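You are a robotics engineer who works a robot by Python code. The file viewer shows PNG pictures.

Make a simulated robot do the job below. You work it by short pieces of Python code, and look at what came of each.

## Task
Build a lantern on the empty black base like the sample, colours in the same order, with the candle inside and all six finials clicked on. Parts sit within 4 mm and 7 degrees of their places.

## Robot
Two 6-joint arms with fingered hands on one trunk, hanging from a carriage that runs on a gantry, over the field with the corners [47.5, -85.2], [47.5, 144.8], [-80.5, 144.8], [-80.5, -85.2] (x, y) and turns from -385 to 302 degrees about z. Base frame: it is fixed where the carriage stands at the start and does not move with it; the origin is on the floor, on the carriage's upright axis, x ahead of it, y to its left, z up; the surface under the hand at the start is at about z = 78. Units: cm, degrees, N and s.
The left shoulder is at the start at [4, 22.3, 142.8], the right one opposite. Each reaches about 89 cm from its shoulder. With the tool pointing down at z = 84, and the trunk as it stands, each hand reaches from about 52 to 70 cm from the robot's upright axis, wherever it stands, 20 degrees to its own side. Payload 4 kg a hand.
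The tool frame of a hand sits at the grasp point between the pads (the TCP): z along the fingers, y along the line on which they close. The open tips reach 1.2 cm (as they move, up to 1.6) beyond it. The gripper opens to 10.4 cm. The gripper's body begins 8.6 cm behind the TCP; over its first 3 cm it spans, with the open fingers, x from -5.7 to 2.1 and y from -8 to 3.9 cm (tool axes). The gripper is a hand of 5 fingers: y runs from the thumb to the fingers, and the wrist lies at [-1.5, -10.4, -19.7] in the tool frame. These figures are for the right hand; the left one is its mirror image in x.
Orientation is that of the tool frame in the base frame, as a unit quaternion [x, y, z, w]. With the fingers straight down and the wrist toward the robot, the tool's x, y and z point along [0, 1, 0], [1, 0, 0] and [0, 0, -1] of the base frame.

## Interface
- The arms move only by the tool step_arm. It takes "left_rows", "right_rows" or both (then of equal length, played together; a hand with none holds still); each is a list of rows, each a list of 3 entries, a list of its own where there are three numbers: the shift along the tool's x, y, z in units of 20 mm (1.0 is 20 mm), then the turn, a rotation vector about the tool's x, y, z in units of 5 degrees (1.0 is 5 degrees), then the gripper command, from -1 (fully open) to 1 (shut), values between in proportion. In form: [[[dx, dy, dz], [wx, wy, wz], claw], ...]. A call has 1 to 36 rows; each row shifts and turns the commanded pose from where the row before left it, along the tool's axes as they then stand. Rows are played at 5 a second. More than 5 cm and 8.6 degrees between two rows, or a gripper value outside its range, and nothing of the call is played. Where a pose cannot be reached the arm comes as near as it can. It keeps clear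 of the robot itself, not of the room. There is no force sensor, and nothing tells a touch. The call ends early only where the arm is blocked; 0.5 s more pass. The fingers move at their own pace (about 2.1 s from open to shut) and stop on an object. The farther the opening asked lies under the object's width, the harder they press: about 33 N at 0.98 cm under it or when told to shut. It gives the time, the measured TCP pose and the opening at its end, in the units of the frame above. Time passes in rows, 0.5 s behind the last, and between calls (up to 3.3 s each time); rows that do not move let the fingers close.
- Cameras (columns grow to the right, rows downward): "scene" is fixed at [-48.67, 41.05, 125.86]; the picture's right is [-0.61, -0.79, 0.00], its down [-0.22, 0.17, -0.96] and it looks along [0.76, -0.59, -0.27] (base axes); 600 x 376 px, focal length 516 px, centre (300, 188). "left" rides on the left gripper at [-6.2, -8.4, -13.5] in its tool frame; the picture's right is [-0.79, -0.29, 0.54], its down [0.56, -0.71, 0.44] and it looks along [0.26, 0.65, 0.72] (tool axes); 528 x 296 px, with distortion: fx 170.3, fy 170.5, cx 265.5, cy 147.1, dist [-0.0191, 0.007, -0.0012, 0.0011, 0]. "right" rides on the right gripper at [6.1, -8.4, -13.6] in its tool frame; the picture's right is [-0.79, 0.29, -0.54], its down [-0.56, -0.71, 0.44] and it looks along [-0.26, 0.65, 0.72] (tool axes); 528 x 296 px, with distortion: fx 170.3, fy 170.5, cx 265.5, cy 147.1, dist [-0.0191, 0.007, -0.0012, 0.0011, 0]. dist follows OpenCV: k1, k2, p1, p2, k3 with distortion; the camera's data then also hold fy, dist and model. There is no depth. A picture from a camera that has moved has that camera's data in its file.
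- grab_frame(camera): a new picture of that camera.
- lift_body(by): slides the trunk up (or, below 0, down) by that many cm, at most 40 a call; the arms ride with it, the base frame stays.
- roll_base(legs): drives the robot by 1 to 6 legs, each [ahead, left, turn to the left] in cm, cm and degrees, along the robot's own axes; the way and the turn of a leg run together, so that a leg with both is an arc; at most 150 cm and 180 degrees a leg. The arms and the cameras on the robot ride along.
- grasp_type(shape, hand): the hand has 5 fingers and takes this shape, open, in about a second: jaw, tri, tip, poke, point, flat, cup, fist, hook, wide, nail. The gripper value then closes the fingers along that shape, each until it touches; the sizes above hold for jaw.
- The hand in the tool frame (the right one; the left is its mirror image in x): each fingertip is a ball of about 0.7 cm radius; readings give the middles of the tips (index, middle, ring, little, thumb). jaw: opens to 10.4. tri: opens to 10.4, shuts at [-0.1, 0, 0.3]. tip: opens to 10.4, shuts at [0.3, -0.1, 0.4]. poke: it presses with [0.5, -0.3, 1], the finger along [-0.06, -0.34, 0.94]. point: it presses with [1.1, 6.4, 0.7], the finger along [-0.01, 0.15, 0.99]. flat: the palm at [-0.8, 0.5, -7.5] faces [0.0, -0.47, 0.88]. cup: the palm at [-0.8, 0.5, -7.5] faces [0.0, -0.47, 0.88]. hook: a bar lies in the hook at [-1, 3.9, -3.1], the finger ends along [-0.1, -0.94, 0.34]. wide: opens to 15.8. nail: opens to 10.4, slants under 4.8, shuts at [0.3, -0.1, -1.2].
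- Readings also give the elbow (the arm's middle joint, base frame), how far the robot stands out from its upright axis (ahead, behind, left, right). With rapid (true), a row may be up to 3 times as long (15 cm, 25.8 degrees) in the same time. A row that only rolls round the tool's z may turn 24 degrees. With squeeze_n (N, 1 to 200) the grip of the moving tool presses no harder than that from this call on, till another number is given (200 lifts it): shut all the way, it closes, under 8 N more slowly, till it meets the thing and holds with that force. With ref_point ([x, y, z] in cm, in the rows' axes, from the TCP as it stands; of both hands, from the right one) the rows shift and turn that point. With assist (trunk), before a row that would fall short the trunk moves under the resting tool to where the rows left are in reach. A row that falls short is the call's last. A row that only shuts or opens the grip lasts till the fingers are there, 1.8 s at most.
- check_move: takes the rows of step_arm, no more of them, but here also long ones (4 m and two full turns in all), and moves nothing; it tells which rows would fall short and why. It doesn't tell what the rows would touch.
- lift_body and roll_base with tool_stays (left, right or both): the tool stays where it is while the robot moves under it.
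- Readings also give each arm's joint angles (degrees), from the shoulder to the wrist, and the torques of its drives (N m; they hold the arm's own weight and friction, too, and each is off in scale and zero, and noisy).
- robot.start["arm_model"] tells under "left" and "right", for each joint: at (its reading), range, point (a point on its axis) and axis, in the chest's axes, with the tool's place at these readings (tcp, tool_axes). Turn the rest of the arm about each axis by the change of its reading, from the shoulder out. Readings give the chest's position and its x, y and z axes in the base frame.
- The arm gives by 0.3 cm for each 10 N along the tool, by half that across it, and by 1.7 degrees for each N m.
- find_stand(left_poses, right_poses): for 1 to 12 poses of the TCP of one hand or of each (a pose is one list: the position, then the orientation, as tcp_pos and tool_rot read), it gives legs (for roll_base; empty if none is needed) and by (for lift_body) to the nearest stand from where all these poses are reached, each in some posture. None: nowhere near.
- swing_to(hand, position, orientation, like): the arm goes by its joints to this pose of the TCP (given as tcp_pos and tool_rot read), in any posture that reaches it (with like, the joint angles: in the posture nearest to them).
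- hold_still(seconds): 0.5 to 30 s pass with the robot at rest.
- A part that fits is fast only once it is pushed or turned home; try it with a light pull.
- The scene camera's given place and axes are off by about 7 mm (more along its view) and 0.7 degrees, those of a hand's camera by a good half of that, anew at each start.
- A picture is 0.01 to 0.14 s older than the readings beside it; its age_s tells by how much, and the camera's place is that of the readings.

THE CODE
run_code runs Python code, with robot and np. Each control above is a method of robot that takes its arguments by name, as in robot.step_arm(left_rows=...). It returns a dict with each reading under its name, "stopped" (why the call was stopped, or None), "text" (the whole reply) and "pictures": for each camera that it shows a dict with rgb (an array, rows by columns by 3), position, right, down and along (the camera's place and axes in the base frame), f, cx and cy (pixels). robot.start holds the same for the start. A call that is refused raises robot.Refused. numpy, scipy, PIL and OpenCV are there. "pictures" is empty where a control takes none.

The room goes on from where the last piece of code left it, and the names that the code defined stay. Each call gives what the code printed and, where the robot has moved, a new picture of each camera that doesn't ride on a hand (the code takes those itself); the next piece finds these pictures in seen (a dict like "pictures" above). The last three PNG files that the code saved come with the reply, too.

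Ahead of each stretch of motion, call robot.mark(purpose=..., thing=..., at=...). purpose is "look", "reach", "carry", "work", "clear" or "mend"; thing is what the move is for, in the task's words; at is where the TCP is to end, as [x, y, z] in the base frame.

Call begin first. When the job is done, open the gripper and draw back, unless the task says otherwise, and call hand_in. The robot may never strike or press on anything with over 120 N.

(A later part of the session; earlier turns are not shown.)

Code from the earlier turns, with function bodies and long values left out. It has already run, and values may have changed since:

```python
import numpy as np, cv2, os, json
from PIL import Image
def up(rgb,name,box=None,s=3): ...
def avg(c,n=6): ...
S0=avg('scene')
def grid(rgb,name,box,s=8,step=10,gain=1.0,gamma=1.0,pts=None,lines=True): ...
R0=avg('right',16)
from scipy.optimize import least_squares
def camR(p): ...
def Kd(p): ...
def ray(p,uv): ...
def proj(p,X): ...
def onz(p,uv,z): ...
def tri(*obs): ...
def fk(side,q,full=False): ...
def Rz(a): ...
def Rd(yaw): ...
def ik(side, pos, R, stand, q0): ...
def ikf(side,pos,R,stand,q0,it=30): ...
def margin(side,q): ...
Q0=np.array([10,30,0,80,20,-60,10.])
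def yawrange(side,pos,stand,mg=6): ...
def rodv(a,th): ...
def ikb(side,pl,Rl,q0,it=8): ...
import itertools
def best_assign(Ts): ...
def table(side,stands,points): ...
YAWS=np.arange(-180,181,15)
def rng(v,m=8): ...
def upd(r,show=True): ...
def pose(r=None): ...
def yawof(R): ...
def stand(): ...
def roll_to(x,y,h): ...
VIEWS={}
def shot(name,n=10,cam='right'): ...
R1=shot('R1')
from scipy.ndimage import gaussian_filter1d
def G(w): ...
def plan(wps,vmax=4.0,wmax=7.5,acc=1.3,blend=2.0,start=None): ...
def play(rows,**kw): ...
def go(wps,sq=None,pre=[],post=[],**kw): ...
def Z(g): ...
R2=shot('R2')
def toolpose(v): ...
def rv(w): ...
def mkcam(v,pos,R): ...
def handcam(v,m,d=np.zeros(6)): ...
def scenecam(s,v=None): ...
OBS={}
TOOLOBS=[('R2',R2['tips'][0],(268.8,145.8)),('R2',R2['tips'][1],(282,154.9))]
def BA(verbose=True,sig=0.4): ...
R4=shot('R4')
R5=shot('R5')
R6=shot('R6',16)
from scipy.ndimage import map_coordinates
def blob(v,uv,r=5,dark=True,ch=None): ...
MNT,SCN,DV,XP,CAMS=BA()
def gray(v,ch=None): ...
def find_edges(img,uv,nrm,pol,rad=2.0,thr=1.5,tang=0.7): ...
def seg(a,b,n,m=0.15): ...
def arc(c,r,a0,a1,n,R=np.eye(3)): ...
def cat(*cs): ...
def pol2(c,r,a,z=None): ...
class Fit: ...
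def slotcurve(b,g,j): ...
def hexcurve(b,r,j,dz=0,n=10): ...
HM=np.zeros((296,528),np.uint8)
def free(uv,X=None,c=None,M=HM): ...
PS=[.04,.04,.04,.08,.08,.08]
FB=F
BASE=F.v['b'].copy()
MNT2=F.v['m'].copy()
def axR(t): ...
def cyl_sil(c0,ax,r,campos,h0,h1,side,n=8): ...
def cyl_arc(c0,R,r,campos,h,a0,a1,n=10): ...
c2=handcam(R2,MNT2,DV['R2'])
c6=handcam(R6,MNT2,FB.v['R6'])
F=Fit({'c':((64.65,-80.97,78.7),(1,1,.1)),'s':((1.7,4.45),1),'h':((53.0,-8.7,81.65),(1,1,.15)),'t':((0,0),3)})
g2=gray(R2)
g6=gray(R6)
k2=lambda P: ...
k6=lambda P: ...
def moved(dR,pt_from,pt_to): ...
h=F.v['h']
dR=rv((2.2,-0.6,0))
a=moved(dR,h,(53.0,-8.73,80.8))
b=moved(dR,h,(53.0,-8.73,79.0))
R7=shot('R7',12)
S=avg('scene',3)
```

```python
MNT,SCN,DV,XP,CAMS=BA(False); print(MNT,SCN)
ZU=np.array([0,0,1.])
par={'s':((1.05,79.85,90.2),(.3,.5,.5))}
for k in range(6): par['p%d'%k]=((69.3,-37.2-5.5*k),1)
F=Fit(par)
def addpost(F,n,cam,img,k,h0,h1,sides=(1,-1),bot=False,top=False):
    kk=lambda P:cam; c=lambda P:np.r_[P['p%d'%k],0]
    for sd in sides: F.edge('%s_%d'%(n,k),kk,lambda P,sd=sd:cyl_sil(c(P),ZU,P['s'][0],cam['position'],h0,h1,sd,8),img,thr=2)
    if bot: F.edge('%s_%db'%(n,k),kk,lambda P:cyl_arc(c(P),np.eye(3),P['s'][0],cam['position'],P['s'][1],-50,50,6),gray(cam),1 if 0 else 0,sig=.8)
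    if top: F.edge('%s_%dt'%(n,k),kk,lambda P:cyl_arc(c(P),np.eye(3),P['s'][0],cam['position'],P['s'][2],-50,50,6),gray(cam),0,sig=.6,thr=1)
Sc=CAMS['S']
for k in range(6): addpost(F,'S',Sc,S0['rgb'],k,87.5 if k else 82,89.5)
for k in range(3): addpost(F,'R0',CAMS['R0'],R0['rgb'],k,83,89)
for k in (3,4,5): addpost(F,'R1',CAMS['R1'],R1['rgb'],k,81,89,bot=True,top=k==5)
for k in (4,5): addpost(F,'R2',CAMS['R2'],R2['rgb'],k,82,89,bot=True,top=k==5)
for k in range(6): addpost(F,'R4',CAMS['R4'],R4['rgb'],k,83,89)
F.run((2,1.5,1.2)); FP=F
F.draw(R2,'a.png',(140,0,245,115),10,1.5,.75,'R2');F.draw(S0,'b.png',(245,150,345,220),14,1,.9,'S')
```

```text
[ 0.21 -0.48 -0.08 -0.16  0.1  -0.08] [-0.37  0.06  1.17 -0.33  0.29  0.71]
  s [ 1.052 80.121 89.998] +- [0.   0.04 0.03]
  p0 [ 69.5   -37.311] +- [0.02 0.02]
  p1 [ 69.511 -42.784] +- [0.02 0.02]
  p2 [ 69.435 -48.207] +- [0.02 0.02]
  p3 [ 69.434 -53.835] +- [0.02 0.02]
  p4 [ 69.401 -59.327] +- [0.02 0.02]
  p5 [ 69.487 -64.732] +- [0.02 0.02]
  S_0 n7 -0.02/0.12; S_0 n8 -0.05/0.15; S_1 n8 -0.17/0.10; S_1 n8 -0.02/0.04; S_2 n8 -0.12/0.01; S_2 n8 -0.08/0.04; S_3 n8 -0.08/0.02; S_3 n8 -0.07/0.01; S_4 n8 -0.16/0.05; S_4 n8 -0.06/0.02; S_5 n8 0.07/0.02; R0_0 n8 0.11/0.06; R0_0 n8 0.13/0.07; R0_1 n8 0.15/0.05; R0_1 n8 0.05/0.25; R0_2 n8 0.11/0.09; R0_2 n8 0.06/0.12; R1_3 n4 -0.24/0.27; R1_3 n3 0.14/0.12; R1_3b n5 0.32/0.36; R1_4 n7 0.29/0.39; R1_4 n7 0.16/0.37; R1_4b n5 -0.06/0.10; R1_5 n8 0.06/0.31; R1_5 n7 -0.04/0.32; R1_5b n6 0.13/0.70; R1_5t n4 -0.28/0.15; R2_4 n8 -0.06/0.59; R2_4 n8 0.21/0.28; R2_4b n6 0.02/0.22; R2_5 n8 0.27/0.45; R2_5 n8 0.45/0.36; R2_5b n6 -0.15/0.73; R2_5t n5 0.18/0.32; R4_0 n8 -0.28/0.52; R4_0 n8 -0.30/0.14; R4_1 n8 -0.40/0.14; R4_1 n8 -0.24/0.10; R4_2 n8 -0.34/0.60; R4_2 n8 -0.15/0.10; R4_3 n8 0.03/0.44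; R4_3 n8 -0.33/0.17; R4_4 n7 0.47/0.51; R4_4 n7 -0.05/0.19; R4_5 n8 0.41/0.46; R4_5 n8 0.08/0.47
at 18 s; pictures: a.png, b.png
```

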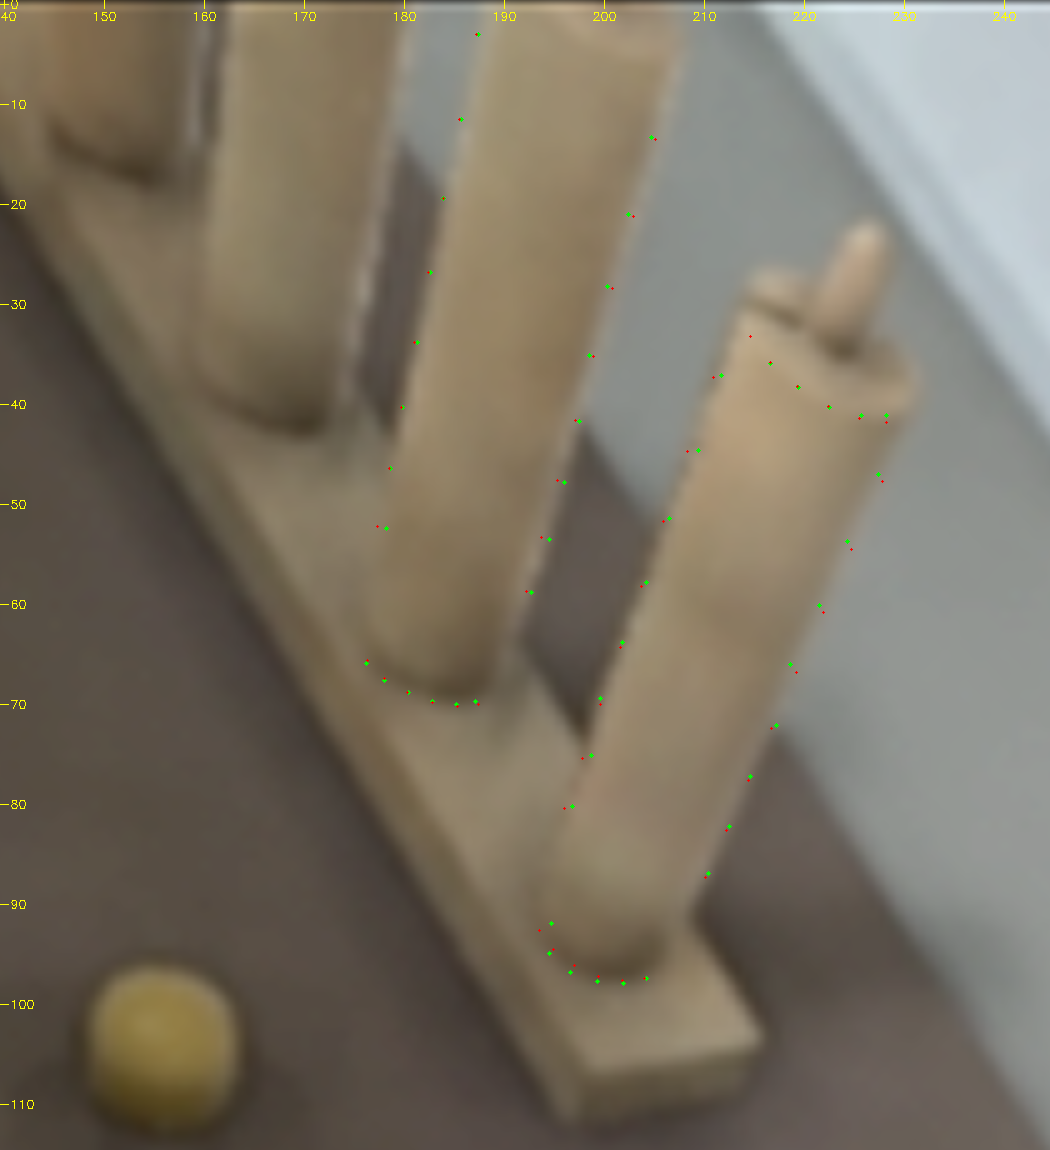

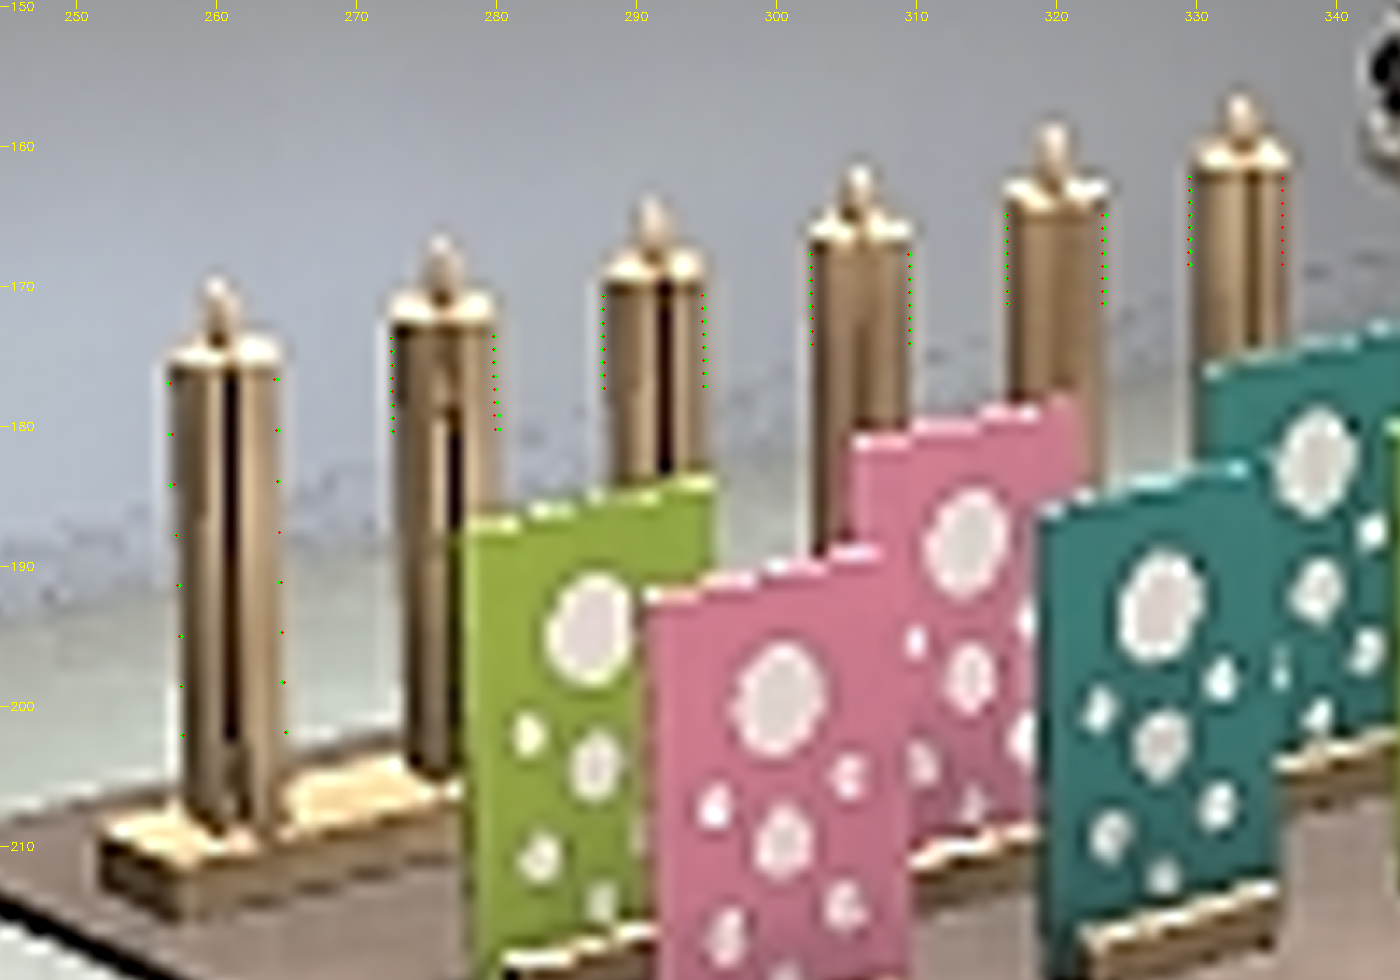

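```python
POST=[np.array(FP.v['p%d'%k]) for k in range(6)]
TH=BASE[3]+60*np.arange(6); SL=[pol2(BASE,7.0,t) for t in TH]
ROT=(TH+90+180)%360-180; print(ROT)
points=[(*p,89) for p in POST]+[(*p,97) for p in POST]+[(*p[:2],89.3) for p in SL]+[(*p[:2],100) for p in SL]
stands=[(x,y,h,142.8) for h in (20,30,40,50) for x in (-5,0,5,10,15) for y in range(-30,11,5)]
T=table('right',stands,points)
for j in range(6):
    for k in range(6):
        best=[]
        for i,s in enumerate(stands):
            Gm=np.minimum(T[i,k],T[i,6+k]);Pl=np.minimum(T[i,12+j],T[i,18+j])
            for rot in (ROT[j],ROT[j]-360,ROT[j]+360):
                v=np.minimum(Gm,np.interp(YAWS+rot,YAWS,Pl,left=-99,right=-99));a=v.argmax();best.append((round(v[a]),s[:3],int(YAWS[a]),round(YAWS[a]+rot)))
        best.sort(reverse=True); print('j',j,'k',k,best[0],best[1])
print([rng(np.minimum(t[0],t[6])) for t in table('right',[stand()],points)])
```

```text
[ 112.26  172.26 -127.74  -67.74   -7.74   52.26]
j 0 k 0 (39, (-5, -10, 40), -45, 67) (37, (-5, -25, 50), -30, 82)
j 0 k 1 (37, (-5, -15, 40), -45, 67) (36, (-5, -30, 50), -30, 82)
j 0 k 2 (34, (-5, -20, 40), -45, 67) (33, (0, -5, 30), -45, 67)
j 0 k 3 (31, (-5, -20, 40), -45, 67) (30, (-5, -25, 40), -30, 82)
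j 0 k 4 (28, (-5, -25, 40), -45, 67) (25, (5, -5, 30), -75, 37)
j 0 k 5 (24, (-5, -25, 40), -45, 67) (24, (-5, -30, 40), -45, 67)
j 1 k 0 (28, (0, 0, 40), -75, 97) (28, (-5, -15, 50), -60, 112)
j 1 k 1 (29, (0, -5, 40), -75, 97) (26, (-5, -15, 50), -75, 97)
j 1 k 2 (27, (-5, -20, 50), -75, 97) (25, (5, 5, 30), -75, 97)
j 1 k 3 (26, (-5, -25, 50), -75, 97) (21, (5, 0, 30), -75, 97)
j 1 k 4 (25, (-5, -30, 50), -75, 97) (18, (-5, -20, 40), -60, 112)
j 1 k 5 (18, (-5, -25, 40), -60, 112) (16, (-5, -30, 40), -75, 97)
j 2 k 0 (17, (-5, -10, 50), -90, 142) (16, (0, 0, 40), -90, 142)
j 2 k 1 (13, (0, -5, 40), -105, 127) (12, (-5, -15, 50), -90, 142)
j 2 k 2 (10, (10, -10, 40), -120, 112) (7, (-5, -20, 50), -90, 142)
j 2 k 3 (11, (0, -25, 50), -105, 127) (6, (5, -30, 50), -105, 127)
j 2 k 4 (8, (5, -30, 50), -105, 127) (6, (-5, -30, 50), -90, 142)
j 2 k 5 (5, (5, -30, 40), -105, 127) (2, (15, -15, 30), -105, 127)
j 3 k 0 (18, (-5, -10, 40), 45, -23) (17, (0, 5, 30), 30, -38)
j 3 k 1 (17, (-5, -20, 50), 60, -8) (14, (0, 0, 30), 30, -38)
j 3 k 2 (13, (-5, -25, 50), 60, -8) (10, (-5, -15, 40), 30, -38)
j 3 k 3 (13, (15, -20, 40), 180, 112) (8, (-5, -30, 50), 60, -8)
j 3 k 4 (11, (15, -20, 40), 180, 112) (11, (10, -30, 50), 180, 112)
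j 3 k 5 (2, (-5, -25, 40), 15, -53) (1, (-5, -30, 40), 0, -68)
j 4 k 0 (31, (-5, -25, 40), 60, 52) (29, (-5, -5, 30), 0, -8)
j 4 k 1 (29, (-5, -25, 40), 60, 52) (27, (-5, -10, 30), 15, 7)
j 4 k 2 (25, (0, -30, 40), 90, 82) (24, (-5, -30, 40), 60, 52)
j 4 k 3 (20, (5, -20, 30), 75, 67) (20, (5, -25, 40), 90, 82)
j 4 k 4 (17, (0, -25, 40), 60, 52) (17, (-5, -30, 40), 45, 37)
j 4 k 5 (12, (-5, -25, 40), -15, -23) (12, (-5, -30, 40), 30, 22)
j 5 k 0 (38, (-5, -20, 40), 0, 52) (37, (-5, -15, 40), -15, 37)
j 5 k 1 (34, (-5, -15, 40), -30, 22) (34, (-5, -20, 40), -15, 37)
j 5 k 2 (32, (-5, -15, 30), 0, 52) (31, (-5, -15, 40), -45, 7)
j 5 k 3 (29, (5, -5, 20), 0, 52) (29, (-5, -20, 30), 15, 67)
j 5 k 4 (25, (-5, -20, 40), -45, 7) (25, (-5, -20, 30), 0, 52)
j 5 k 5 (22, (-5, -25, 40), -45, 7) (21, (-5, -25, 30), 0, 52)
['[-90,45]']
at 18 s; pictures: none, as the robot has not moved
```

```python
LP=np.array([[4,22.3,0],[20,37,-27],[30,38,-25],[49,44,-15],[59,42,-33.]])
def occl(s,targets=None):
    W=LP@Rz(s[2]).T+[s[0],s[1],s[3]]
    Q=np.concatenate([np.linspace(W[i],W[i+1],8) for i in range(4)]); o=Sc['position']; m=99
    for t in (targets or [(53,-8.7,80),(53,-8.7,92),(55,-1,92),(51,-16,92),(55,-1,80),(51,-16,80)]):
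        d=np.array(t)-o;d/=np.linalg.norm(d); m=min(m,np.linalg.norm(np.cross(Q-o,d),axis=1).min())
    return m
print(occl(stand()))
stands=[(x,y,h,142.8) for h in (25,30,35,40,45,50) for x in (-14,-10,-6,-2,2,6) for y in range(-32,9,4)]
T=table('right',stands,points)
res=[(best_assign(T[i]),stands[i],i) for i in range(len(stands))]
res.sort(key=lambda r:sorted(r[0][0]),reverse=True)
for r in res[:8]: print(np.array(r[1]),round(occl(r[1])),r[0][0],r[0][1],np.array(r[0][2]).round().tolist())
oc=np.array([occl(s) for s in stands])
for j in range(6):
    for k in range(6):
        best=[]
        for i,s in enumerate(stands):
            if oc[i]<7: continue
            Gm=np.minimum(T[i,k],T[i,6+k]);Pl=np.minimum(T[i,12+j],T[i,18+j])
            for rot in (ROT[j],ROT[j]-360,ROT[j]+360):
                v=np.minimum(Gm,np.interp(YAWS+rot,YAWS,Pl,left=-99,right=-99));a=v.argmax();best.append((round(v[a]),s[:3],int(YAWS[a]),round(YAWS[a]+rot)))
        best.sort(reverse=True); print('j',j,'k',k,best[0],best[1])
```

```text
16.696790943767176
[ -6.  -32.   50.  142.8] 5 [37, 10, 32, 19, 26, 8] (5, 3, 0, 4, 1, 2) [[0.0, 52.0], [75.0, 7.0], [-45.0, 67.0], [60.0, 52.0], [-75.0, 97.0], [-90.0, 142.0]]
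[  2.  -28.   45.  142.8] 5 [7, 28, 21, 19, 7, 13] (3, 0, 4, 1, 2, 5) [[120.0, 52.0], [-30.0, 82.0], [90.0, 82.0], [-60.0, 112.0], [-105.0, 127.0], [60.0, 112.0]]
[ -6.  -28.   45.  142.8] 3 [37, 8, 32, 5, 22, 6] (5, 3, 0, 2, 1, 4) [[15.0, 67.0], [75.0, 7.0], [-45.0, 67.0], [-90.0, 142.0], [-75.0, 97.0], [30.0, 22.0]]
[ -2.  -28.   45.  142.8] 4 [35, 4, 31, 17, 9, 23] (5, 3, 0, 4, 2, 1) [[15.0, 67.0], [90.0, 22.0], [-30.0, 82.0], [60.0, 52.0], [-105.0, 127.0], [-90.0, 82.0]]
[  6.  -24.   40.  142.8] 5 [5, 24, 20, 17, 4, 8] (3, 5, 4, 0, 1, 2) [[135.0, 67.0], [0.0, 52.0], [105.0, 97.0], [-45.0, 67.0], [-75.0, 97.0], [-120.0, 112.0]]
[  6.  -28.   45.  142.8] 5 [28, 21, 10, 17, 13, 3] (5, 4, 3, 0, 1, 2) [[15.0, 67.0], [105.0, 97.0], [150.0, 82.0], [-60.0, 52.0], [-90.0, 82.0], [-105.0, 127.0]]
[ -6.  -32.   45.  142.8] 5 [29, 34, 5, 27, 3, 18] (4, 5, 3, 0, 2, 1) [[60.0, 52.0], [15.0, 67.0], [75.0, 7.0], [-45.0, 67.0], [-90.0, 142.0], [-75.0, 97.0]]
[  6.  -20.   35.  142.8] 5 [6, 21, 19, 12, 3, 5] (3, 0, 4, 5, 1, 2) [[135.0, 67.0], [-30.0, 82.0], [90.0, 82.0], [60.0, 112.0], [-60.0, 112.0], [-120.0, 112.0]]
j 0 k 0 (38, (-2, -4, 35), -45, 67) (36, (-2, -8, 35), -45, 67)
j 0 k 1 (36, (-2, -8, 35), -45, 67) (33, (2, 4, 25), -45, 67)
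j 0 k 2 (32, (2, -4, 30), -60, 52) (32, (-2, -8, 30), -45, 67)
j 0 k 3 (29, (2, -8, 30), -60, 52) (27, (6, -4, 25), -45, 67)
j 0 k 4 (22, (6, 0, 25), -45, 67) (19, (2, -16, 25), -30, 82)
j 0 k 5 (23, (6, -8, 25), -45, 67) (23, (2, -12, 30), -45, 67)
j 1 k 0 (27, (2, 8, 30), -75, 97) (26, (2, 4, 30), -75, 97)
j 1 k 1 (25, (2, 4, 30), -75, 97) (23, (-2, -4, 35), -75, 97)
j 1 k 2 (21, (2, 0, 30), -75, 97) (21, (-2, -8, 35), -75, 97)
j 1 k 3 (22, (6, -8, 35), -90, 82) (18, (2, -12, 30), -90, 82)
j 1 k 4 (13, (2, -12, 25), -75, 97) (11, (2, -16, 25), -75, 97)
j 1 k 5 (13, (2, -8, 35), -60, 112) (11, (2, -12, 30), -75, 97)
j 2 k 0 (18, (2, 4, 40), -90, 142) (16, (6, 8, 35), -90, 142)
j 2 k 1 (18, (2, 0, 40), -105, 127) (15, (6, -8, 45), -105, 127)
j 2 k 2 (11, (6, -4, 35), -105, 127) (6, (6, -12, 40), -105, 127)
j 2 k 3 (11, (6, -8, 35), -120, 112) (-1, (6, -16, 30), -120, 112)
j 2 k 4 (-11, (6, -12, 25), -120, 112) (-11, (2, -28, 25), -90, 142)
j 2 k 5 (-11, (2, -28, 25), -90, 142) (-17, (6, -28, 30), -90, 142)
j 3 k 0 (18, (-2, -4, 35), 45, -23) (17, (-2, 0, 30), 30, -38)
j 3 k 1 (14, (-2, -4, 35), 30, -38) (13, (6, 8, 25), 15, -53)
j 3 k 2 (12, (-2, -4, 35), 15, -53) (10, (6, 8, 25), 0, -68)
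j 3 k 3 (4, (2, 0, 25), 0, -68) (3, (2, -4, 35), 15, -53)
j 3 k 4 (2, (2, -8, 35), 15, -53) (-1, (6, 0, 25), -15, -83)
j 3 k 5 (-9, (2, -8, 30), -15, -83) (-9, (2, -12, 35), 0, -68)
j 4 k 0 (29, (-6, -4, 30), 0, -8) (29, (-6, -8, 30), 15, 7)
j 4 k 1 (27, (-2, 0, 25), -15, -23) (26, (-2, -4, 25), 15, 7)
j 4 k 2 (24, (-2, -8, 30), 15, 7) (24, (-2, -12, 30), 30, 22)
j 4 k 3 (21, (2, 0, 25), -30, -38) (17, (2, -8, 25), 15, 7)
j 4 k 4 (17, (6, 0, 25), -15, -23) (9, (6, -12, 25), 30, 22)
j 4 k 5 (12, (2, -8, 35), -45, -53) (12, (2, -8, 30), -30, -38)
j 5 k 0 (36, (-2, -4, 25), -15, 37) (36, (-2, -8, 30), 0, 52)
j 5 k 1 (35, (-2, -8, 30), -15, 37) (34, (-2, -4, 25), -15, 37)
j 5 k 2 (33, (-2, -8, 30), -30, 22) (31, (2, -8, 25), 0, 52)
j 5 k 3 (29, (2, -8, 25), -15, 37) (27, (2, -12, 25), 0, 52)
j 5 k 4 (24, (2, -16, 25), 15, 67) (22, (6, 0, 25), -45, 7)
j 5 k 5 (19, (6, -8, 25), -30, 22) (19, (2, -12, 30), -45, 7)
at 18 s; pictures: none, as the robot has not moved
```

```python
YAWS=np.arange(-180,181,7.5)
def pairbest(Ts,k,j):
    Gm=np.minimum(Ts[k],Ts[6+k]);Pl=np.minimum(Ts[12+j],Ts[18+j]);best=[]
    for rot in (ROT[j],ROT[j]-360,ROT[j]+360):
        v=np.minimum(Gm,np.interp(YAWS+rot,YAWS,Pl,left=-99,right=-99));a=v.argmax();best.append((round(v[a]),float(YAWS[a]),round(YAWS[a]+rot)))
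    return max(best)
T0=table('right',[stand()],points)[0]
for j in range(6): print(j,[pairbest(T0,k,j) for k in range(4)])
stands=[(x,y,h,142.8) for h in (27,30,33,36,39) for x in (0,3,6,9) for y in range(-15,1,3)]
T=table('right',stands,points); out=[]
for i,s in enumerate(stands):
    M={(k,j):pairbest(T[i],k,j) for k in (1,3,4,5) for j in (0,1,2,5)}
    b=max(itertools.permutations((0,1,2,5)),key=lambda pm:sorted(M[k,j][0] for k,j in zip((1,3,4,5),pm)))
    out.append((sorted(M[k,j][0] for k,j in zip((1,3,4,5),b)),s,round(occl(s)),b,[M[k,j] for k,j in zip((1,3,4,5),b)]))
out.sort(reverse=True)
for o in out[:8]: print(o)
```

```text
0 [(36, -45.0, 67), (32, -52.5, 60), (26, -45.0, 67), (-50, 75.0, -173)]
1 [(24, -75.0, 97), (20, -67.5, 105), (15, -60.0, 112), (-50, 15.0, -173)]
2 [(-1, -97.5, 135), (-11, -97.5, 135), (-29, -90.0, 142), (-50, -45.0, -173)]
3 [(19, 37.5, -30), (17, 22.5, -45), (11, 7.5, -60), (-50, -105.0, -173)]
4 [(23, -22.5, -30), (23, -22.5, -30), (21, -22.5, -30), (-50, -165.0, -173)]
5 [(30, -67.5, -15), (29, -60.0, -8), (26, -45.0, 7), (-50, 135.0, -173)]
([3, 5, 8, 14], (3, -9, 33, 142.8), 11, (2, 5, 0, 1), [(5, -112.5, 120), (8, 37.5, 90), (3, 15.0, 127), (14, -67.5, 105)])
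([2, 3, 4, 4], (9, -15, 33, 142.8), 9, (0, 1, 2, 5), [(4, 7.5, 120), (2, -60.0, 112), (4, -127.5, 105), (3, 45.0, 97)])
([2, 2, 8, 14], (6, -6, 30, 142.8), 15, (2, 5, 0, 1), [(2, -112.5, 120), (8, 37.5, 90), (2, 15.0, 127), (14, -75.0, 97)])
([1, 10, 19, 26], (6, -15, 27, 142.8), 10, (5, 2, 0, 1), [(26, 15.0, 67), (1, -120.0, 112), (19, -30.0, 82), (10, -75.0, 97)])
([1, 2, 22, 26], (6, -6, 27, 142.8), 16, (2, 5, 0, 1), [(2, -120.0, 112), (22, -45.0, 7), (26, -60.0, 52), (1, -82.5, 90)])
([0, 16, 24, 30], (3, -15, 30, 142.8), 8, (5, 2, 0, 1), [(30, 7.5, 60), (0, -112.5, 120), (24, -37.5, 75), (16, -82.5, 90)])
([0, 13, 22, 28], (6, -12, 27, 142.8), 12, (5, 2, 0, 1), [(28, 15.0, 67), (0, -120.0, 112), (22, -37.5, 75), (13, -82.5, 90)])
([-1, 3, 9, 20], (0, -12, 36, 142.8), 6, (2, 5, 1, 0), [(3, -105.0, 127), (9, 37.5, 90), (20, -75.0, 97), (-1, 0.0, 112)])
at 18 s; pictures: none, as the robot has not moved
```

```python
for pos,yw in (((69.5,-42.8,89),30),((69.5,-42.8,95),30),((*SL[4][:2],89.3),22),((*SL[4][:2],96),22)):
    q,e,_=ikf('right',pos,Rd(yw),stand(),Q0,60);print(q,round(e,2))
p,R=pose()
robot.mark(purpose='clear',thing='candle',at=[53,-8.7,88])
play([Z(G(4.8))])
robot.mark(purpose='reach',thing='post',at=[69.5,-42.8,89.2])
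wps=[(p+[0,0,7],R,G(4.8)),((59,-25,96.5),Rd(50),G(4.5)),((68.8,-41.5,96),Rd(31),G(4.2)),((69.5,-42.75,93.6),Rd(30),G(4.2))]
rows,Pk,Rk=plan(wps,blend=4); print(Pk.round(1).tolist()); ck=robot.check_move(right_rows=rows); print(ck['text'])
if 'every row' in ck['text']:
    go(wps,blend=4)
    R8=shot('R8',14); up(R8['rgb'],'a.png',None,3); grid(R8['rgb'],'b.png',(160,90,320,250),9,gain=1.2,gamma=0.8)
```

```text
[ 20.28  52.63   0.    28.49  87.92 -49.2  -65.82] 0.02
[ -1.22  62.7    0.    55.94  93.49 -44.11 -44.46] 0.0
[-24.33  28.59   0.   109.33  11.69 -48.14  24.15] 0.0
[-28.34  39.18   0.   120.86  13.83 -54.67  34.59] 0.0
t 20.0 pos [52.96 -8.82 82.16] yaw 75.05 ztilt [0.87 2.2 ] w 4.75 q [ -6.  27.   0.  88.  59. -56. -58.] stand [-0.11, 1.38, 30.7] 142.79  
[[53.0, -8.8, 82.2], [53.0, -8.8, 82.8], [53.0, -8.8, 84.7], [53.1, -9.0, 87.6], [53.8, -11.0, 90.0], [55.1, -14.3, 91.6], [56.3, -17.7, 93.2], [57.6, -21.1, 94.7], [58.9, -24.5, 96.0], [60.7, -27.8, 96.4], [62.7, -31.2, 96.3], [64.7, -34.6, 96.2], [66.6, -37.8, 96.1], [68.1, -40.3, 95.7], [69.0, -41.8, 94.8], [69.4, -42.5, 93.9], [69.5, -42.7, 93.6]]
every row is in reach
right fingertips at the last pose, as now bent (base frame): [[71.9, -40.5, 93.0], [72.8, -42.1, 93.0], [70.3, -45.4, 99.0], [70.9, -46.9, 99.6], [66.8, -44.4, 93.1]]
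t 24.4 pos [ 69.57 -42.79  93.53] yaw 30.16 ztilt [-0.45  0.13] w 4.15 q [  5.  59.   0.  49.  91. -47. -50.] stand [-0.11, 1.38, 30.7] 142.79  
   rows 16 err [ 0.07 -0.04 -0.07] [0.13 0.45 0.16]
at 24 s; pictures: scene, a.png, b.png
```

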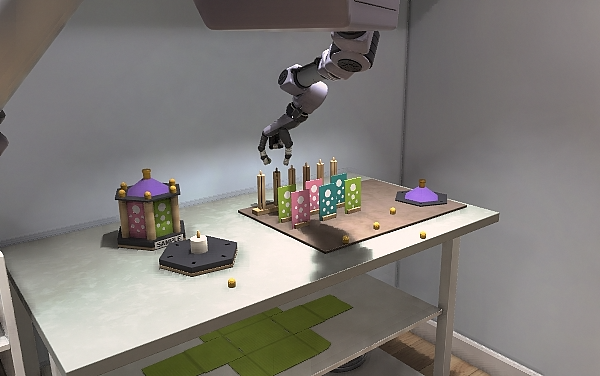

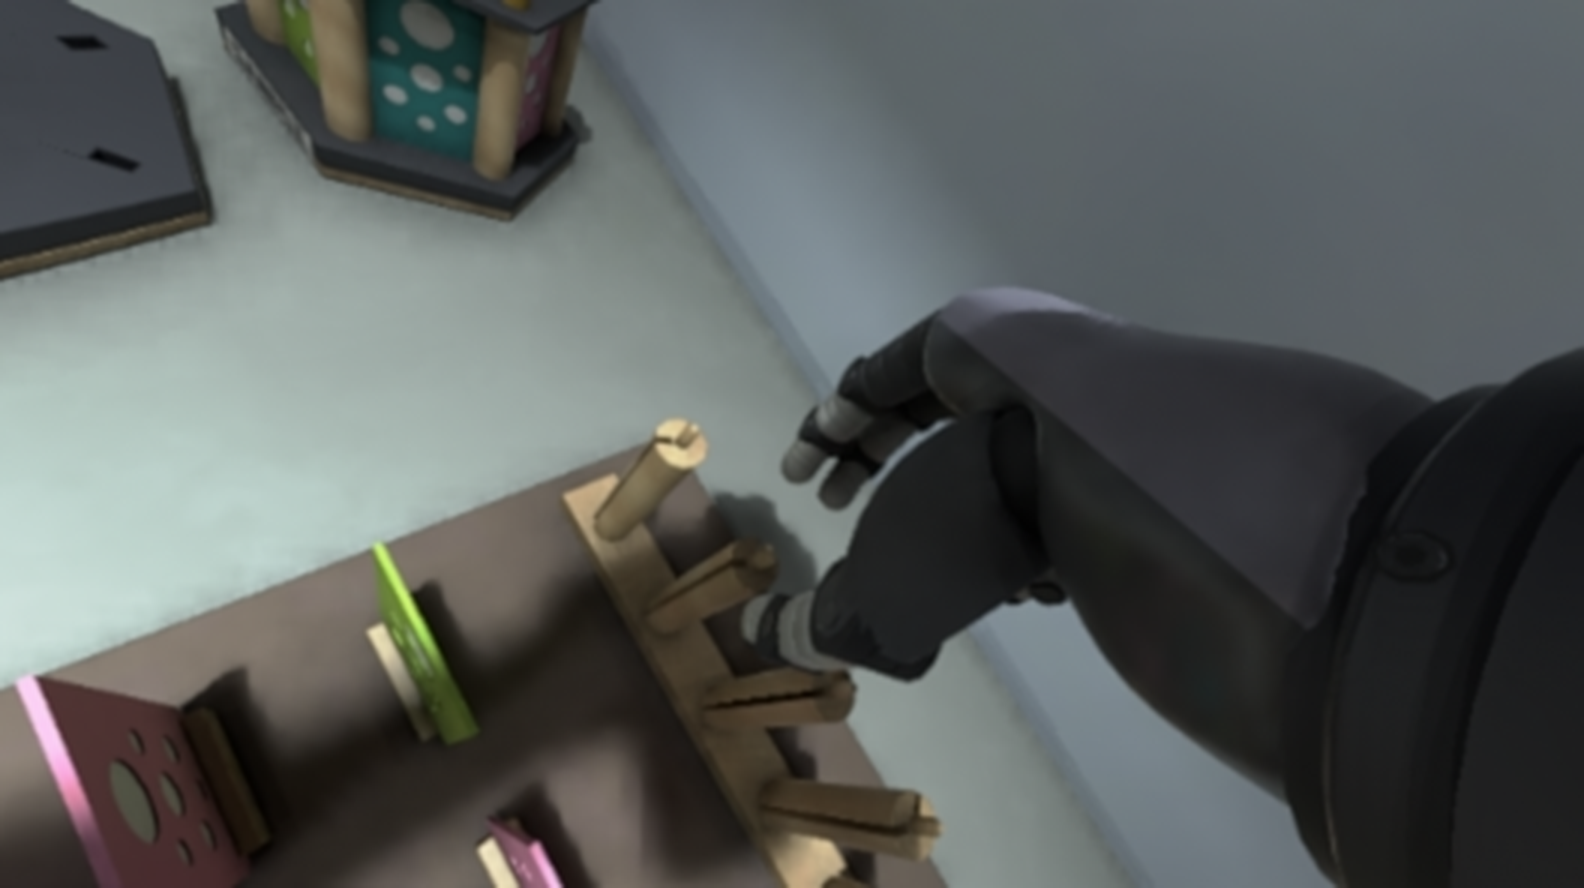

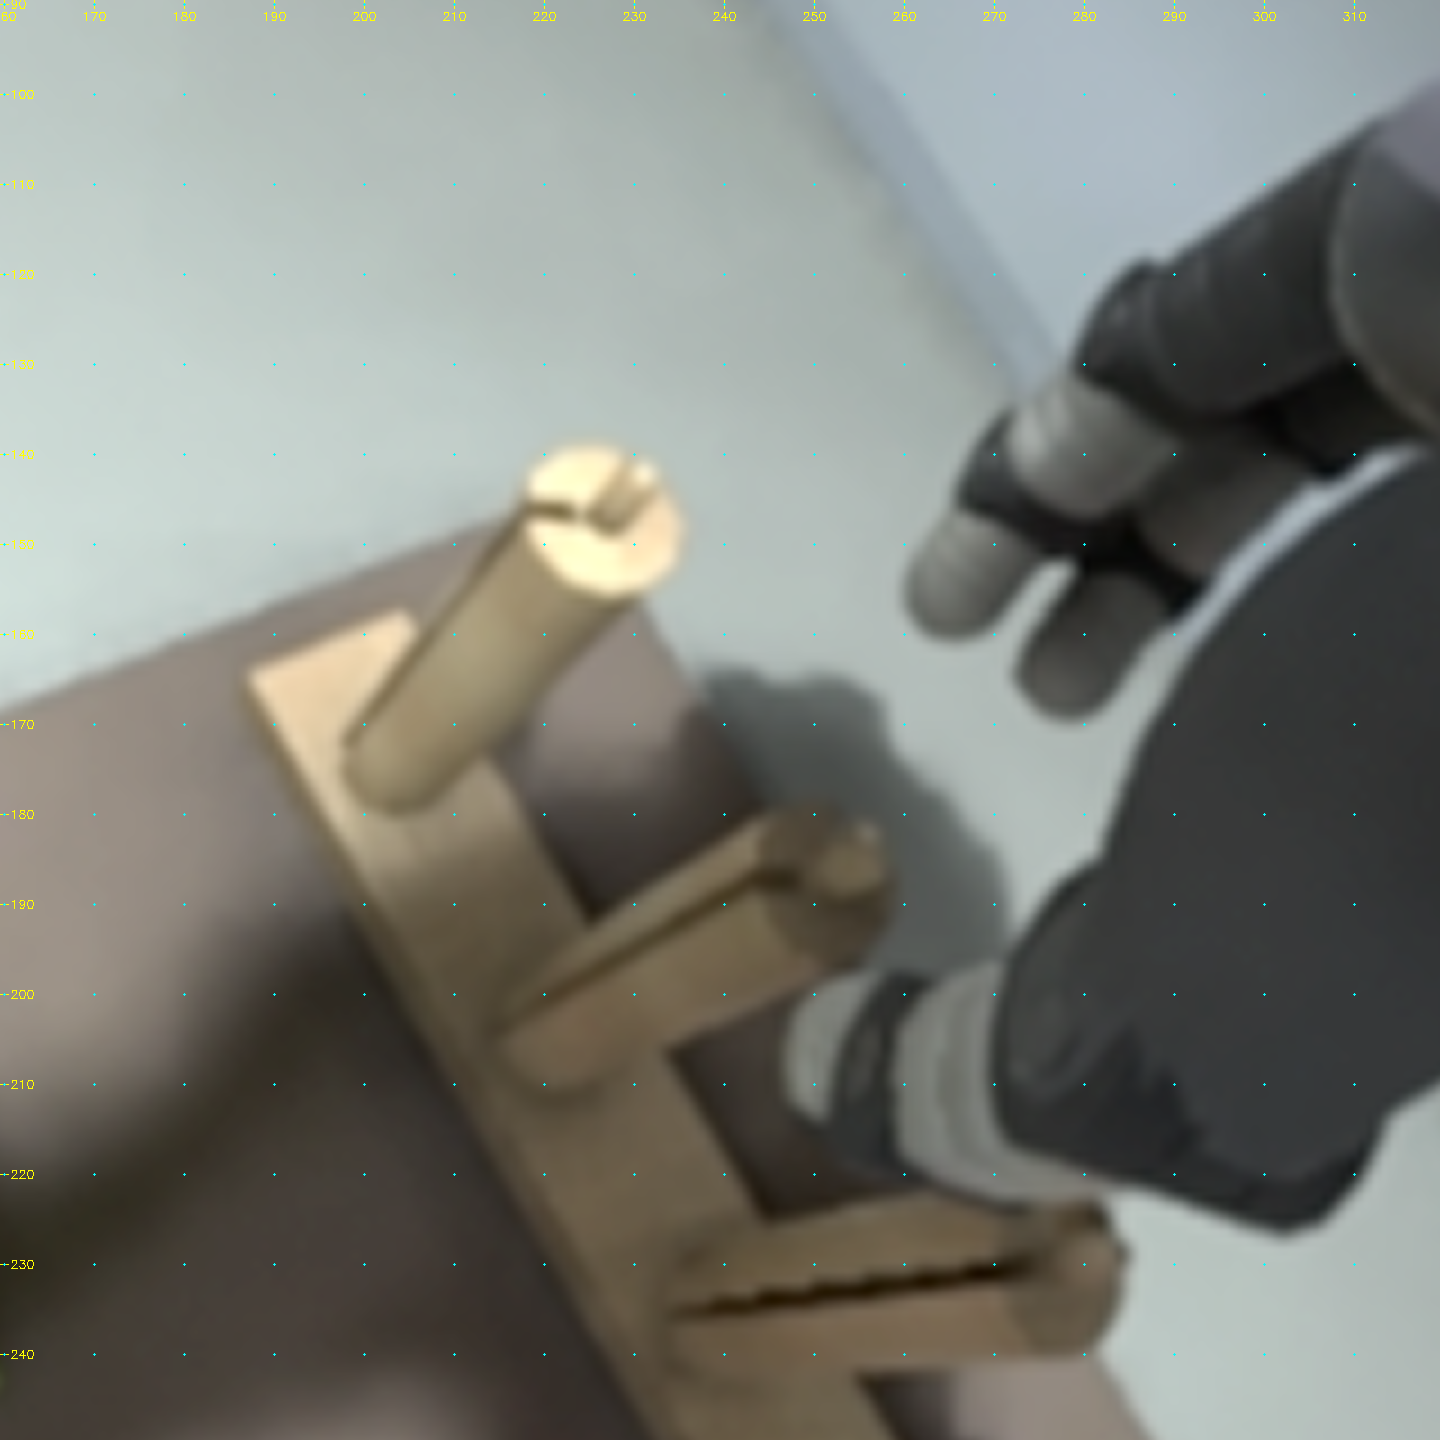

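```python
def rect(cam,c,half,px=300,ex=(1,0,0),ey=(0,1,0),norm=True,img=None):
    h=np.ones(2)*half; nx=px; ny=int(px*h[1]/h[0])
    xx,yy=np.meshgrid(np.linspace(-h[0],h[0],nx),np.linspace(h[1],-h[1],ny))
    X=np.array(c)+xx[...,None]*np.array(ex)+yy[...,None]*np.array(ey)
    uv=proj(cam,X.reshape(-1,3)).reshape(ny,nx,2).astype(np.float32)
    o=cv2.remap((cam['rgb'] if img is None else img).astype(np.float32),uv[...,0],uv[...,1],cv2.INTER_CUBIC)
    if norm:
        lo,hi=np.percentile(o,[0.5,99.5]);o=(o-lo)/(hi-lo)*255
    o=np.ascontiguousarray(np.clip(o,0,255).astype(np.uint8))
    cv2.drawMarker(o,(nx//2,ny//2),(255,0,0),cv2.MARKER_CROSS,10,1)
    return o
c8=handcam(R8,MNT)
ims=[]
for k in range(4):
    o=rect(c8,(*POST[k],90.0),1.6,400); cv2.circle(o,(200,200),int(1.07/1.6*200),(0,255,0),1)
    for a in (30,150): cv2.line(o,(200,200),(int(200+180*np.cos(np.radians(a))),int(200-180*np.sin(np.radians(a)))),(0,255,255),1)
    ims.append(o)
Image.fromarray(np.vstack([np.hstack(ims[:2]),np.hstack(ims[2:])])).save('a.png')
grid(R8['rgb'],'b.png',(0,165,330,296),5,gain=1.3,gamma=0.8)
```

```text
at 24 s; pictures: a.png, b.png
```

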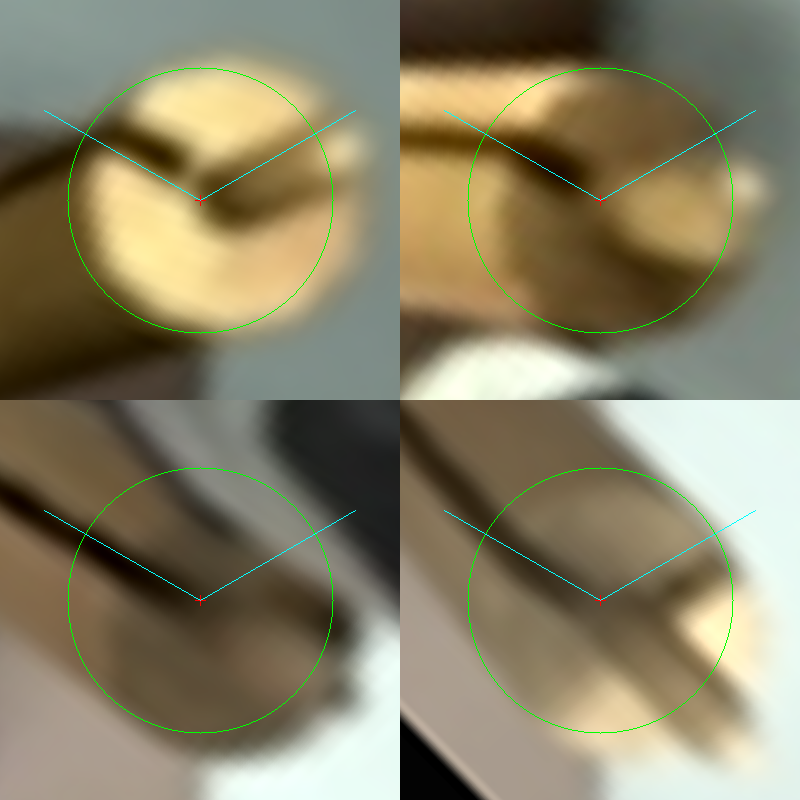

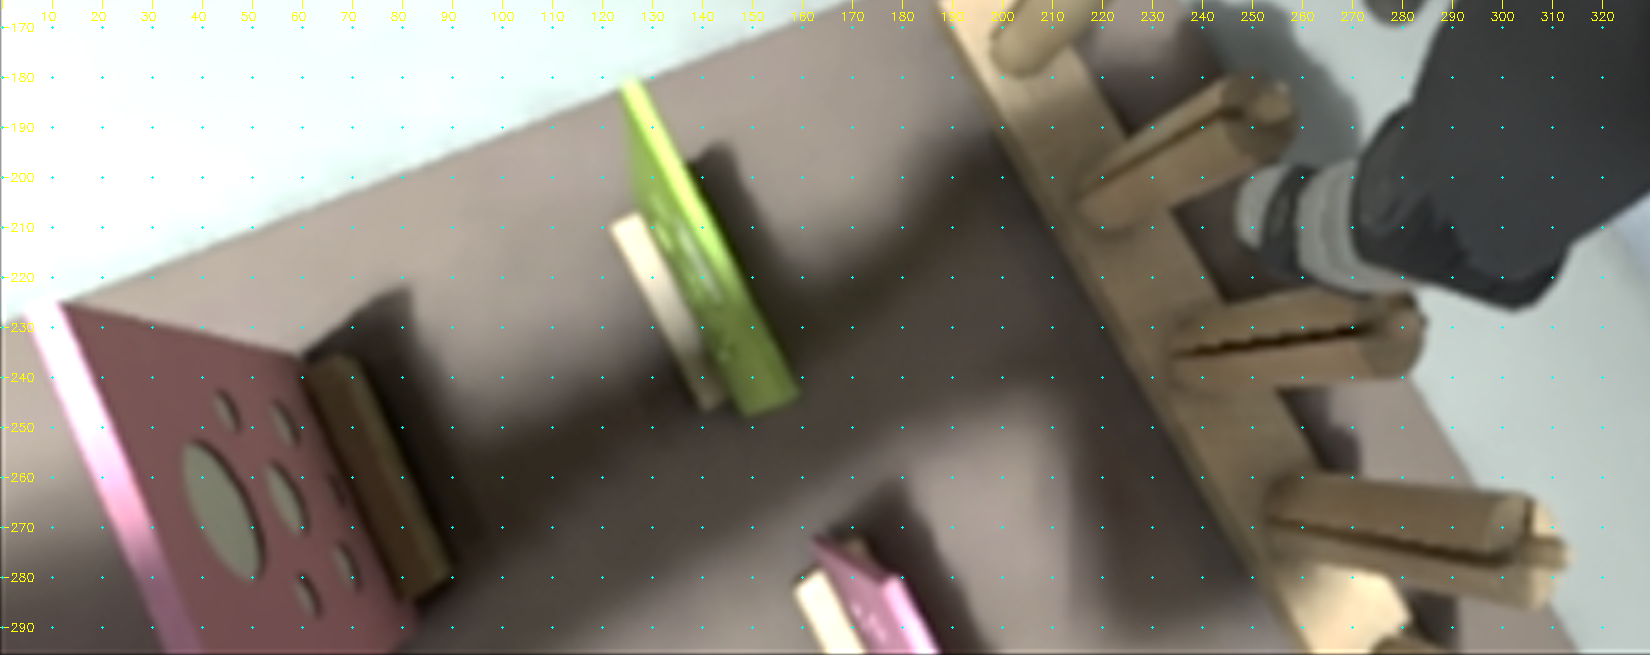

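```python
for k,r_ in (('slot_d',9),('slot_e',9)):
    print(k,proj(c8,XP[k]),blob(R8,proj(c8,XP[k]),r_+3)); OBS[k]['R8']=blob(R8,proj(c8,XP[k]),r_+3)
for k in ('pinkDot','pinkTL','greenTL','greenTR','pin0','pin1','pin2','pin3','bc_d'): print(k,proj(c8,XP[k]))
OBS['pin0']={'S':(260,169.9),'R0':(262.4,57.2),'R8':(231.3,142.2),'R4':(228.7,17)}
OBS['pin1']={'S':(276,166.9),'R0':(279.3,72.2),'R8':(255.8,182.6),'R4':(235.3,32)}
OBS['pin3']={'S':(306,161.7),'R0':(310.8,100.2),'R8':(311.8,275.5),'R4':(250,65.7)}
OBS['pin5']={'R1':(143.4,10.8),'R2':(226.3,23),'S':(333.2,156.6),'R4':(267.4,105.6)}
del OBS['pin2']
OBS['greenTL']['R8']=(125.8,180.6)
OBS['pinkTL']['R8']=(9,225.5)
TOOLOBS+= [('R8',R8['tips'][0],(265.6,155.2)),('R8',R8['tips'][1],(278,164.3))]
MNT,SCN,DV,XP,CAMS=BA(False); print(MNT,SCN,DV['R8'])
c8=CAMS['R8']
for k in OBS:
    if 'R8' in OBS[k]: print(k,XP[k],{v:(proj(CAMS[v],XP[k])-OBS[k][v]).round(1).tolist() for v in OBS[k]})
print(proj(c8,c8['tp']+R8['tips'][:2]@c8['tR'].T))
par={'s':((1.06,80.0,90.2),(.3,.5,.5))}
for k in range(6): par['p%d'%k]=(POST[k],1); par['t%d'%k]=((0,0),.5)
F=Fit(par)
def addpost(F,n,cam,img,k,h0,h1,sides=(1,-1),bot=False,top=None,sig=.4):
    kk=lambda P:cam; c=lambda P:np.r_[P['p%d'%k],P['s'][1]]; R=lambda P:axR(P['t%d'%k])
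    for sd in sides: F.edge('%s_%d'%(n,k),kk,lambda P,sd=sd:cyl_sil(c(P),R(P)[:,2],P['s'][0],cam['position'],h0-80,h1-80,sd,8),img,thr=2,sig=sig)
    if bot: F.edge('%s_%db'%(n,k),kk,lambda P:cyl_arc(c(P),R(P),P['s'][0],cam['position'],0,-50,50,6),gray(cam),0,sig=.8)
    if top: F.edge('%s_%dt'%(n,k),kk,lambda P:cyl_arc(c(P),R(P),P['s'][0],cam['position'],P['s'][2]-P['s'][1],*top,10),img,0,sig=.4,thr=1.5)
Sc=CAMS['S']
for k in range(6): addpost(F,'S',Sc,S0['rgb'],k,87.5 if k else 82,89.5)
for k in range(3): addpost(F,'R0',CAMS['R0'],R0['rgb'],k,83,89)
for k in (3,4,5): addpost(F,'R1',CAMS['R1'],R1['rgb'],k,81,89,bot=True,top=(-50,50) if k==5 else None)
for k in (4,5): addpost(F,'R2',CAMS['R2'],R2['rgb'],k,82,89,bot=True,top=(-50,50) if k==5 else None)
for k in range(6): addpost(F,'R4',CAMS['R4'],R4['rgb'],k,83,89)
for k,tp,h1 in ((0,(-130,130),89),(1,(-130,60),88.5),(2,(-60,120),86.5),(3,(-130,130),89)): addpost(F,'R8',c8,R8['rgb'],k,82.5,h1,bot=k<2,top=tp)
F.run((2.5,1.5,1.2)); FP=F
F.draw(R8,'a.png',(185,125,325,296),8,1.3,.75,'R8')
```

```text
slot_d [37.22 53.14] (np.float64(37.33), np.float64(52.89))
slot_e [26.32 13.8 ] (np.float64(26.95), np.float64(13.81))
pinkDot [ 42.04 266.87]
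pinkTL [  3.46 225.16]
greenTL [120.7  181.41]
greenTR [157.33 242.93]
pin0 [229.49 141.78]
pin1 [253.39 183.91]
pin2 [281.46 228.69]
pin3 [309.45 277.29]
bc_d [64.4  62.43]
[ 0.21 -0.52 -0.15 -0.12  0.17 -0.06] [-0.51  0.05  1.38 -0.36  0.24  0.65] [-0.03  0.02 -0.02 -0.01  0.   -0.02]
slot_d [ 58.57 -13.03  80.28] {'S': [0.2, -0.1], 'R0': [-0.3, 0.0], 'R5': [0.3, 0.0], 'R6': [-0.0, -0.0], 'R8': [0.0, 0.1]}
slot_e [59.53 -6.13 80.26] {'S': [-0.2, -0.1], 'R0': [-0.0, -0.0], 'R5': [-0.1, 0.1], 'R8': [-0.0, 0.0]}
pin0 [ 69.64 -37.31  91.47] {'S': [0.1, 0.3], 'R0': [0.2, -0.0], 'R8': [-0.2, -0.0], 'R4': [0.5, -0.1]}
pin1 [ 69.6  -42.66  91.45] {'S': [-0.4, 0.5], 'R0': [0.0, -0.1], 'R8': [-0.0, 0.3], 'R4': [0.2, -0.3]}
pin3 [ 69.38 -53.77  91.49] {'S': [0.0, -0.1], 'R0': [0.3, 0.0], 'R8': [-0.1, -0.1], 'R4': [-0.0, 0.0]}
pinkTL [ 53.92 -36.21  88.77] {'S': [0.1, 0.1], 'R0': [0.4, 0.4], 'R8': [-0.1, -0.2]}
greenTL [ 59.92 -36.24  88.81] {'S': [-0.4, 0.1], 'R0': [0.3, 0.1], 'R8': [-0.1, 0.0]}
[[265.6  154.74]
 [278.59 164.15]]
  s [ 1.054 80.232 90.193] +- [0.   0.05 0.03]
  p0 [ 69.607 -37.338] +- [0.04 0.03]
  t0 [ 0.021 -0.043] +- [0.22 0.27]
  p1 [ 69.596 -42.825] +- [0.05 0.03]
  t1 [-0.058  0.054] +- [0.24 0.31]
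  p2 [ 69.421 -48.235] +- [0.05 0.04]
  t2 [0.56  0.823] +- [0.28 0.35]
  p3 [ 69.471 -53.869] +- [0.02 0.03]
  t3 [-0.167 -0.329] +- [0.23 0.21]
  p4 [ 69.487 -59.363] +- [0.04 0.05]
  t4 [-0.569 -0.584] +- [0.33 0.32]
  p5 [ 69.506 -64.758] +- [0.05 0.04]
  t5 [ 0.116 -0.315] +- [0.28 0.33]
  S_0 n7 0.05/0.10; S_0 n8 -0.10/0.16; S_1 n8 -0.09/0.09; S_1 n8 -0.09/0.04; S_2 n8 0.12/0.02; S_2 n8 -0.32/0.04; S_3 n8 0.13/0.01; S_3 n8 -0.28/0.02; S_4 n8 -0.12/0.06; S_4 n7 -0.09/0.01; S_5 n8 -0.25/0.04; R0_0 n8 0.10/0.06; R0_0 n8 0.13/0.10; R0_1 n8 0.12/0.05; R0_1 n8 0.05/0.22; R0_2 n8 0.22/0.09; R0_2 n8 -0.07/0.15; R1_3 n4 -0.13/0.17; R1_3 n3 0.08/0.06; R1_3b n5 0.41/0.35; R1_4 n7 0.18/0.20; R1_4 n7 0.22/0.47; R1_4b n5 -0.11/0.15; R1_5 n8 0.10/0.31; R1_5 n8 0.12/0.52; R1_5b n6 0.20/0.70; R1_5t n9 -0.10/0.74; R2_4 n8 0.13/0.47; R2_4 n7 0.21/0.28; R2_4b n6 -0.09/0.39; R2_5 n8 0.46/0.42; R2_5 n8 0.46/0.38; R2_5b n5 -0.49/0.28; R2_5t n3 0.04/0.29; R4_0 n7 -0.28/0.12; R4_0 n8 -0.49/0.13; R4_1 n8 -0.23/0.16; R4_1 n8 -0.41/0.10; R4_2 n8 -0.09/0.60; R4_2 n8 -0.39/0.10; R4_3 n8 0.05/0.46; R4_3 n8 -0.17/0.22; R4_4 n8 0.35/0.43; R4_4 n8 0.19/0.28; R4_5 n8 0.34/0.45; R4_5 n8 0.20/0.51; R8_0 n6 0.26/0.47; R8_0 n8 0.29/0.22; R8_0b n6 0.06/0.19; R8_0t n10 0.02/0.17; R8_1 n7 -0.46/0.23; R8_1 n8 -0.27/0.20; R8_1b n4 0.64/0.15; R8_1t n8 0.09/0.54; R8_2 n4 -0.67/0.17; R8_2 n8 -0.09/0.11; R8_2t n6 0.02/0.60; R8_3 n7 -0.10/0.31; R8_3 n8 0.07/0.29; R8_3t n9 -0.01/0.33
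at 24 s; pictures: a.png
```

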